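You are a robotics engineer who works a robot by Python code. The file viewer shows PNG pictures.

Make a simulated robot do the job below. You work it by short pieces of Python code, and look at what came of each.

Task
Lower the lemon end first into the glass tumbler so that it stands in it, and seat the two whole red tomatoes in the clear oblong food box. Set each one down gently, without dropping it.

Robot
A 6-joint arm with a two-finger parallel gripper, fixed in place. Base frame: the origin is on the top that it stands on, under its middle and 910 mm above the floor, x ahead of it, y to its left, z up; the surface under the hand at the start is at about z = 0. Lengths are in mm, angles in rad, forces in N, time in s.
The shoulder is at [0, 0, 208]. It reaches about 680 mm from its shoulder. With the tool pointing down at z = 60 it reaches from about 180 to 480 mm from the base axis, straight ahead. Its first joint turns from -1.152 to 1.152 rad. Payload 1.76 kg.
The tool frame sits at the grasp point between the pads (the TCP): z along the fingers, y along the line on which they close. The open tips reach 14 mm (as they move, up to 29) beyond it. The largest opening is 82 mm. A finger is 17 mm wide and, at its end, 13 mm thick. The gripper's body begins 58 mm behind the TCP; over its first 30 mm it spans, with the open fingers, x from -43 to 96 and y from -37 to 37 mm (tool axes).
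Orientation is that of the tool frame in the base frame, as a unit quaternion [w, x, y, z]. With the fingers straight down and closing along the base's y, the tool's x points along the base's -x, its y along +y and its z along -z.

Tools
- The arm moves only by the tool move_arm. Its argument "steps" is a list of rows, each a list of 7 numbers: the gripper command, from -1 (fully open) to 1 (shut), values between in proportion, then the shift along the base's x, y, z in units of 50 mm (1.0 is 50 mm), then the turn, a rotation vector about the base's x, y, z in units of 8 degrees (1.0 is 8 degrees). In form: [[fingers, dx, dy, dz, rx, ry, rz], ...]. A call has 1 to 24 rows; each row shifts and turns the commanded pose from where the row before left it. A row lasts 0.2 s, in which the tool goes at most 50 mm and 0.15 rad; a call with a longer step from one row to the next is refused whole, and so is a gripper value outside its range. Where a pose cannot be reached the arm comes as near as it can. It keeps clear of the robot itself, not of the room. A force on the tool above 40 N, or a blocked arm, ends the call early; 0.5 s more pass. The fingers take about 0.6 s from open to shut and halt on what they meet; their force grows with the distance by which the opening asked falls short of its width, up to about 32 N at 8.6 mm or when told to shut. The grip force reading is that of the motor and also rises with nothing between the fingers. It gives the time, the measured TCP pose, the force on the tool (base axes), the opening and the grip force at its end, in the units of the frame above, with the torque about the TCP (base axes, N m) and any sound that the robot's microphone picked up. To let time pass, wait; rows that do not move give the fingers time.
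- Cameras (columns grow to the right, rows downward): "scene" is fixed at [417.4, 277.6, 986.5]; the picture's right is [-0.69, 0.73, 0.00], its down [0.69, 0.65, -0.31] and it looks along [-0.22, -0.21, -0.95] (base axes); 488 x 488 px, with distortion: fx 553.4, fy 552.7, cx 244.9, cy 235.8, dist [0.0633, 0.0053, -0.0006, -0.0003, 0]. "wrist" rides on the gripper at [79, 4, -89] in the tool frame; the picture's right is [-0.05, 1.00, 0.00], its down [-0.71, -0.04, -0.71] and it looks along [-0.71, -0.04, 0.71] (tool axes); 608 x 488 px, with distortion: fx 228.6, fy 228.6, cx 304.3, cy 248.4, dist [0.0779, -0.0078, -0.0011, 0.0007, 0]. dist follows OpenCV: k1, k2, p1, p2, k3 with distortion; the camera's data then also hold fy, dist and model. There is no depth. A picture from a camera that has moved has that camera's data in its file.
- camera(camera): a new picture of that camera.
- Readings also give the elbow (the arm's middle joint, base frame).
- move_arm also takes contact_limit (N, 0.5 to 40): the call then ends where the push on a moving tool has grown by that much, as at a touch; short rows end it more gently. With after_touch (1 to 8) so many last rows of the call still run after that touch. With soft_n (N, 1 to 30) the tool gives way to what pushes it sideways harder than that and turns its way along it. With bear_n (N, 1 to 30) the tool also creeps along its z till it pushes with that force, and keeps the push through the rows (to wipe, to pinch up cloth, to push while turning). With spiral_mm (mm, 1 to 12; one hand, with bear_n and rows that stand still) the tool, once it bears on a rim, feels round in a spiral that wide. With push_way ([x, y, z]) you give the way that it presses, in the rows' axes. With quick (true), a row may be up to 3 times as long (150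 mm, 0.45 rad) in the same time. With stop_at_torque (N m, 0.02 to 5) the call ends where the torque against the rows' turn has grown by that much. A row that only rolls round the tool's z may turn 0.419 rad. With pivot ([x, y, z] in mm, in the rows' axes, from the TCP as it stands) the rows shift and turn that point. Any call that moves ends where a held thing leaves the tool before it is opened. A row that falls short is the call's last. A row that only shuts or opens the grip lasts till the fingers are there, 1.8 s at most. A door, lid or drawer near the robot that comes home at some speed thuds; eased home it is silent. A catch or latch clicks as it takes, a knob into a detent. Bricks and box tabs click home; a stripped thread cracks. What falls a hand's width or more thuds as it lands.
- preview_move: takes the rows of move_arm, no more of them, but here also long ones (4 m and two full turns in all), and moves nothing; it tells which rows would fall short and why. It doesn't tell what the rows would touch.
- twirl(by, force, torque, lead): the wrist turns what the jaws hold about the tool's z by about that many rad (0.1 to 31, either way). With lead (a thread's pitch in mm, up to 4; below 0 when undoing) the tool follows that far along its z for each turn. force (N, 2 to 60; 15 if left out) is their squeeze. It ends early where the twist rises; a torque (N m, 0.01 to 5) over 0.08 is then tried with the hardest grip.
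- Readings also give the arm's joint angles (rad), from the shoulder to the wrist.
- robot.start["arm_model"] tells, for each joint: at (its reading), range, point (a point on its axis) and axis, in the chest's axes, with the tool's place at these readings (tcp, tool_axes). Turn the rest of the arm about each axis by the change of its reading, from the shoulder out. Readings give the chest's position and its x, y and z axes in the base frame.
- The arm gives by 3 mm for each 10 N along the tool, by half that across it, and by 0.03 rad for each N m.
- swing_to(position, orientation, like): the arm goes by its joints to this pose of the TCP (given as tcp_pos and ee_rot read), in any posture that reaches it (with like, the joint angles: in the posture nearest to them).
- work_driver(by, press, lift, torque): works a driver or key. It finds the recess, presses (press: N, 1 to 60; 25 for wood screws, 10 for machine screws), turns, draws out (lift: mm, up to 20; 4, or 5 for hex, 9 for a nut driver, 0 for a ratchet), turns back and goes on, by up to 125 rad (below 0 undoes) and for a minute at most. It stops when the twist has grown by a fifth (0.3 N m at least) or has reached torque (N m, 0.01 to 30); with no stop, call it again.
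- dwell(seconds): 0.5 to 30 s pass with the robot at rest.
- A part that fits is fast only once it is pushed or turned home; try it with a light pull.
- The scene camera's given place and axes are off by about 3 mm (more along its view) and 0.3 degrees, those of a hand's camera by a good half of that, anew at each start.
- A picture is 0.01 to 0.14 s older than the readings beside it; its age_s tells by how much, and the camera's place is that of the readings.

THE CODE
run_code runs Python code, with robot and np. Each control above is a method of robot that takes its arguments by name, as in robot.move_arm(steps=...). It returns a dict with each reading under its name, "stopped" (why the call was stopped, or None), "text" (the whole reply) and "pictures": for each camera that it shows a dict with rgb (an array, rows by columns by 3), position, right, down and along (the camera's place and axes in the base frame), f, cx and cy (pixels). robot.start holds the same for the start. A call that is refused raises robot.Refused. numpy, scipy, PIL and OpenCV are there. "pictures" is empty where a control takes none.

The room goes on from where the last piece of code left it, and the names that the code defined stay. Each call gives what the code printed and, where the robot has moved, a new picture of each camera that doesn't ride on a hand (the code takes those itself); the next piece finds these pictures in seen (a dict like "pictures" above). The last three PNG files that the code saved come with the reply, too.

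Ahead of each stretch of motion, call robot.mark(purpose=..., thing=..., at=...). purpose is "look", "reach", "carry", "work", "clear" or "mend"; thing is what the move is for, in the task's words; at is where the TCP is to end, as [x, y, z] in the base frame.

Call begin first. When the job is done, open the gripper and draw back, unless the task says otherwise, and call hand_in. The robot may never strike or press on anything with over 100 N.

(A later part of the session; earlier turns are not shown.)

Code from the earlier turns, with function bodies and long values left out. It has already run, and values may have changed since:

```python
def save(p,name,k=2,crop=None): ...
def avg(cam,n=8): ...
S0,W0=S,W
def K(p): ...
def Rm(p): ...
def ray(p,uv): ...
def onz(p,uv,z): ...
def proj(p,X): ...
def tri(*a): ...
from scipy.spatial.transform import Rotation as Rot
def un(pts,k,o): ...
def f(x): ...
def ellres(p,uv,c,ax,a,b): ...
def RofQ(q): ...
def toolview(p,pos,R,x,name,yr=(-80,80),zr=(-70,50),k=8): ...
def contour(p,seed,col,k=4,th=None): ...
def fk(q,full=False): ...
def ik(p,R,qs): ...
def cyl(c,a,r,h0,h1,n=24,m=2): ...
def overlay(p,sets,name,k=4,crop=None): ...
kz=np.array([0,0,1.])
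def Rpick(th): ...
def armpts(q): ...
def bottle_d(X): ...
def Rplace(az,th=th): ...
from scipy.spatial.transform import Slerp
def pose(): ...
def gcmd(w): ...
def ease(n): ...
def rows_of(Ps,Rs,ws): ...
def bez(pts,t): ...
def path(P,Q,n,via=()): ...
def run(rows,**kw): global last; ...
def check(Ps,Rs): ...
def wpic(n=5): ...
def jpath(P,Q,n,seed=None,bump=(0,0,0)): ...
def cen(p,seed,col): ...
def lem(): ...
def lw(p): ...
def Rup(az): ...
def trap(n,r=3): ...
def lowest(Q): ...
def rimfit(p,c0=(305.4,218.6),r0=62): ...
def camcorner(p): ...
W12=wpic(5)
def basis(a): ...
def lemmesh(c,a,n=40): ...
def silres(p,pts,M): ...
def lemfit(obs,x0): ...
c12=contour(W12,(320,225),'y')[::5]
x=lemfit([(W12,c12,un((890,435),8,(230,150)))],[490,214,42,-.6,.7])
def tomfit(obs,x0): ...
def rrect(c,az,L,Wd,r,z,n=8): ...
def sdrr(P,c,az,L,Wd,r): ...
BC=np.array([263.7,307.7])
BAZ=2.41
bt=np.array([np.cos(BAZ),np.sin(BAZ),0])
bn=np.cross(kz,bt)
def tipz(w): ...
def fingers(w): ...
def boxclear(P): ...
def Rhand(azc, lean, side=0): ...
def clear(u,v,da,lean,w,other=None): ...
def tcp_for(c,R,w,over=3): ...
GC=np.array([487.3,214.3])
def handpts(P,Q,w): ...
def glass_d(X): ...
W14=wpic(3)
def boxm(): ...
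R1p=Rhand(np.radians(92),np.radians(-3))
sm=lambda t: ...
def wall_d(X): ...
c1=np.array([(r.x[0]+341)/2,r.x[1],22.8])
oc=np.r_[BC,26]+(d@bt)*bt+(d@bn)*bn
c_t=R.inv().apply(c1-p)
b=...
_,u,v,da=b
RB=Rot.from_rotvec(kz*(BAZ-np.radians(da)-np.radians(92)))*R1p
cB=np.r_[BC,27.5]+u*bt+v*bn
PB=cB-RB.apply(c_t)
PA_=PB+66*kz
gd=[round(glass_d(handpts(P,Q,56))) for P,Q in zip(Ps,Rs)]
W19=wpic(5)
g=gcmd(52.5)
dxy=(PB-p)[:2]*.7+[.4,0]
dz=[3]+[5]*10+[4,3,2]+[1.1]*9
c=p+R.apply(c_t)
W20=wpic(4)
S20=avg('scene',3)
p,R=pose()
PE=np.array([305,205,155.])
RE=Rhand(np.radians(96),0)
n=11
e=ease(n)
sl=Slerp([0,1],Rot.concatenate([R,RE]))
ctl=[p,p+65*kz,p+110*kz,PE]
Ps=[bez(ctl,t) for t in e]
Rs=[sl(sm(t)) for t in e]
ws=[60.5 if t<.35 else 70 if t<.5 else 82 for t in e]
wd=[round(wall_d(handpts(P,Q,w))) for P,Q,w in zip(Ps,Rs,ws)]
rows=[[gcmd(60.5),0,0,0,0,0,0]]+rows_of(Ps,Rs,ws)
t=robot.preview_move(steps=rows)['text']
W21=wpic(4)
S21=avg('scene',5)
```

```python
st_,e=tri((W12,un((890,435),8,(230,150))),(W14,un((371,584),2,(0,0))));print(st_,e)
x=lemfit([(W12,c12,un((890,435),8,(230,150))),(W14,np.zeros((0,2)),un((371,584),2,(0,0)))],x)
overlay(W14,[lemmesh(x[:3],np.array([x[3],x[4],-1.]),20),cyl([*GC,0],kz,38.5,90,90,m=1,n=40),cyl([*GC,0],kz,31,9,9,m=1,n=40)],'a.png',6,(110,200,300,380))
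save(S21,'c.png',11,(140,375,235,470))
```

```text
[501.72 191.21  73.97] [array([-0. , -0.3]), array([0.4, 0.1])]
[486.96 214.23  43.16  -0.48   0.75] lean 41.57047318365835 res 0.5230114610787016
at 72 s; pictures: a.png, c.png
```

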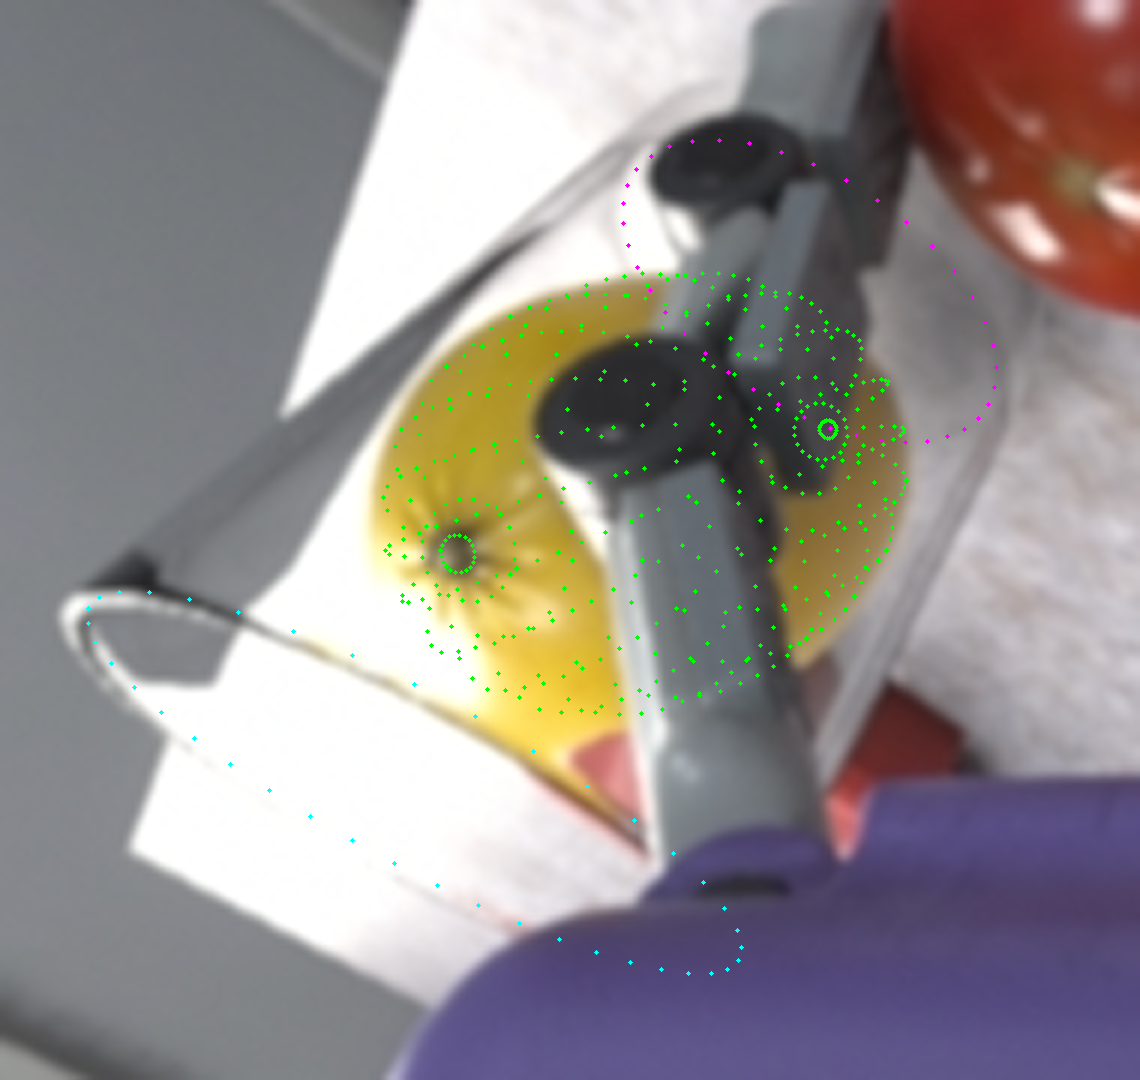

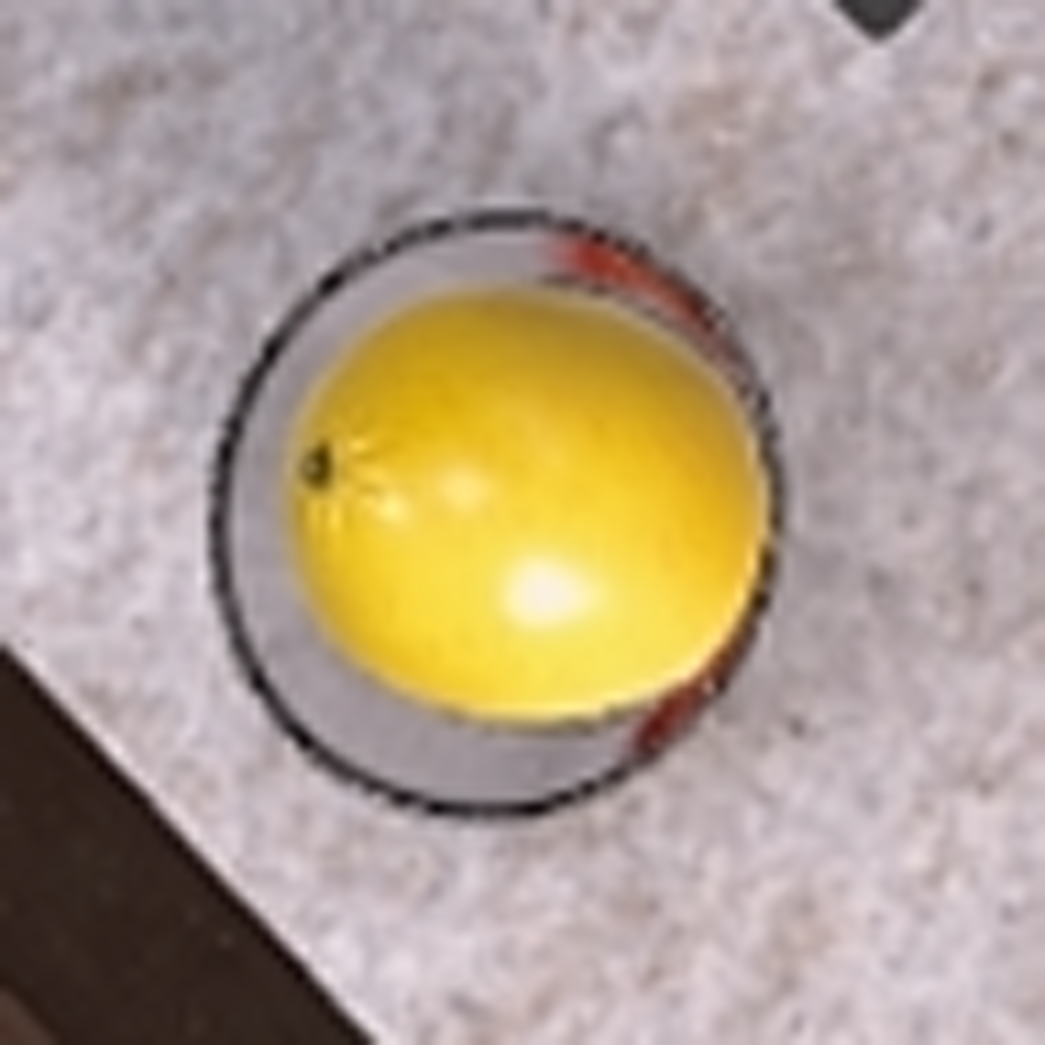

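Request:
hand_in()

```text
Handed in.
```

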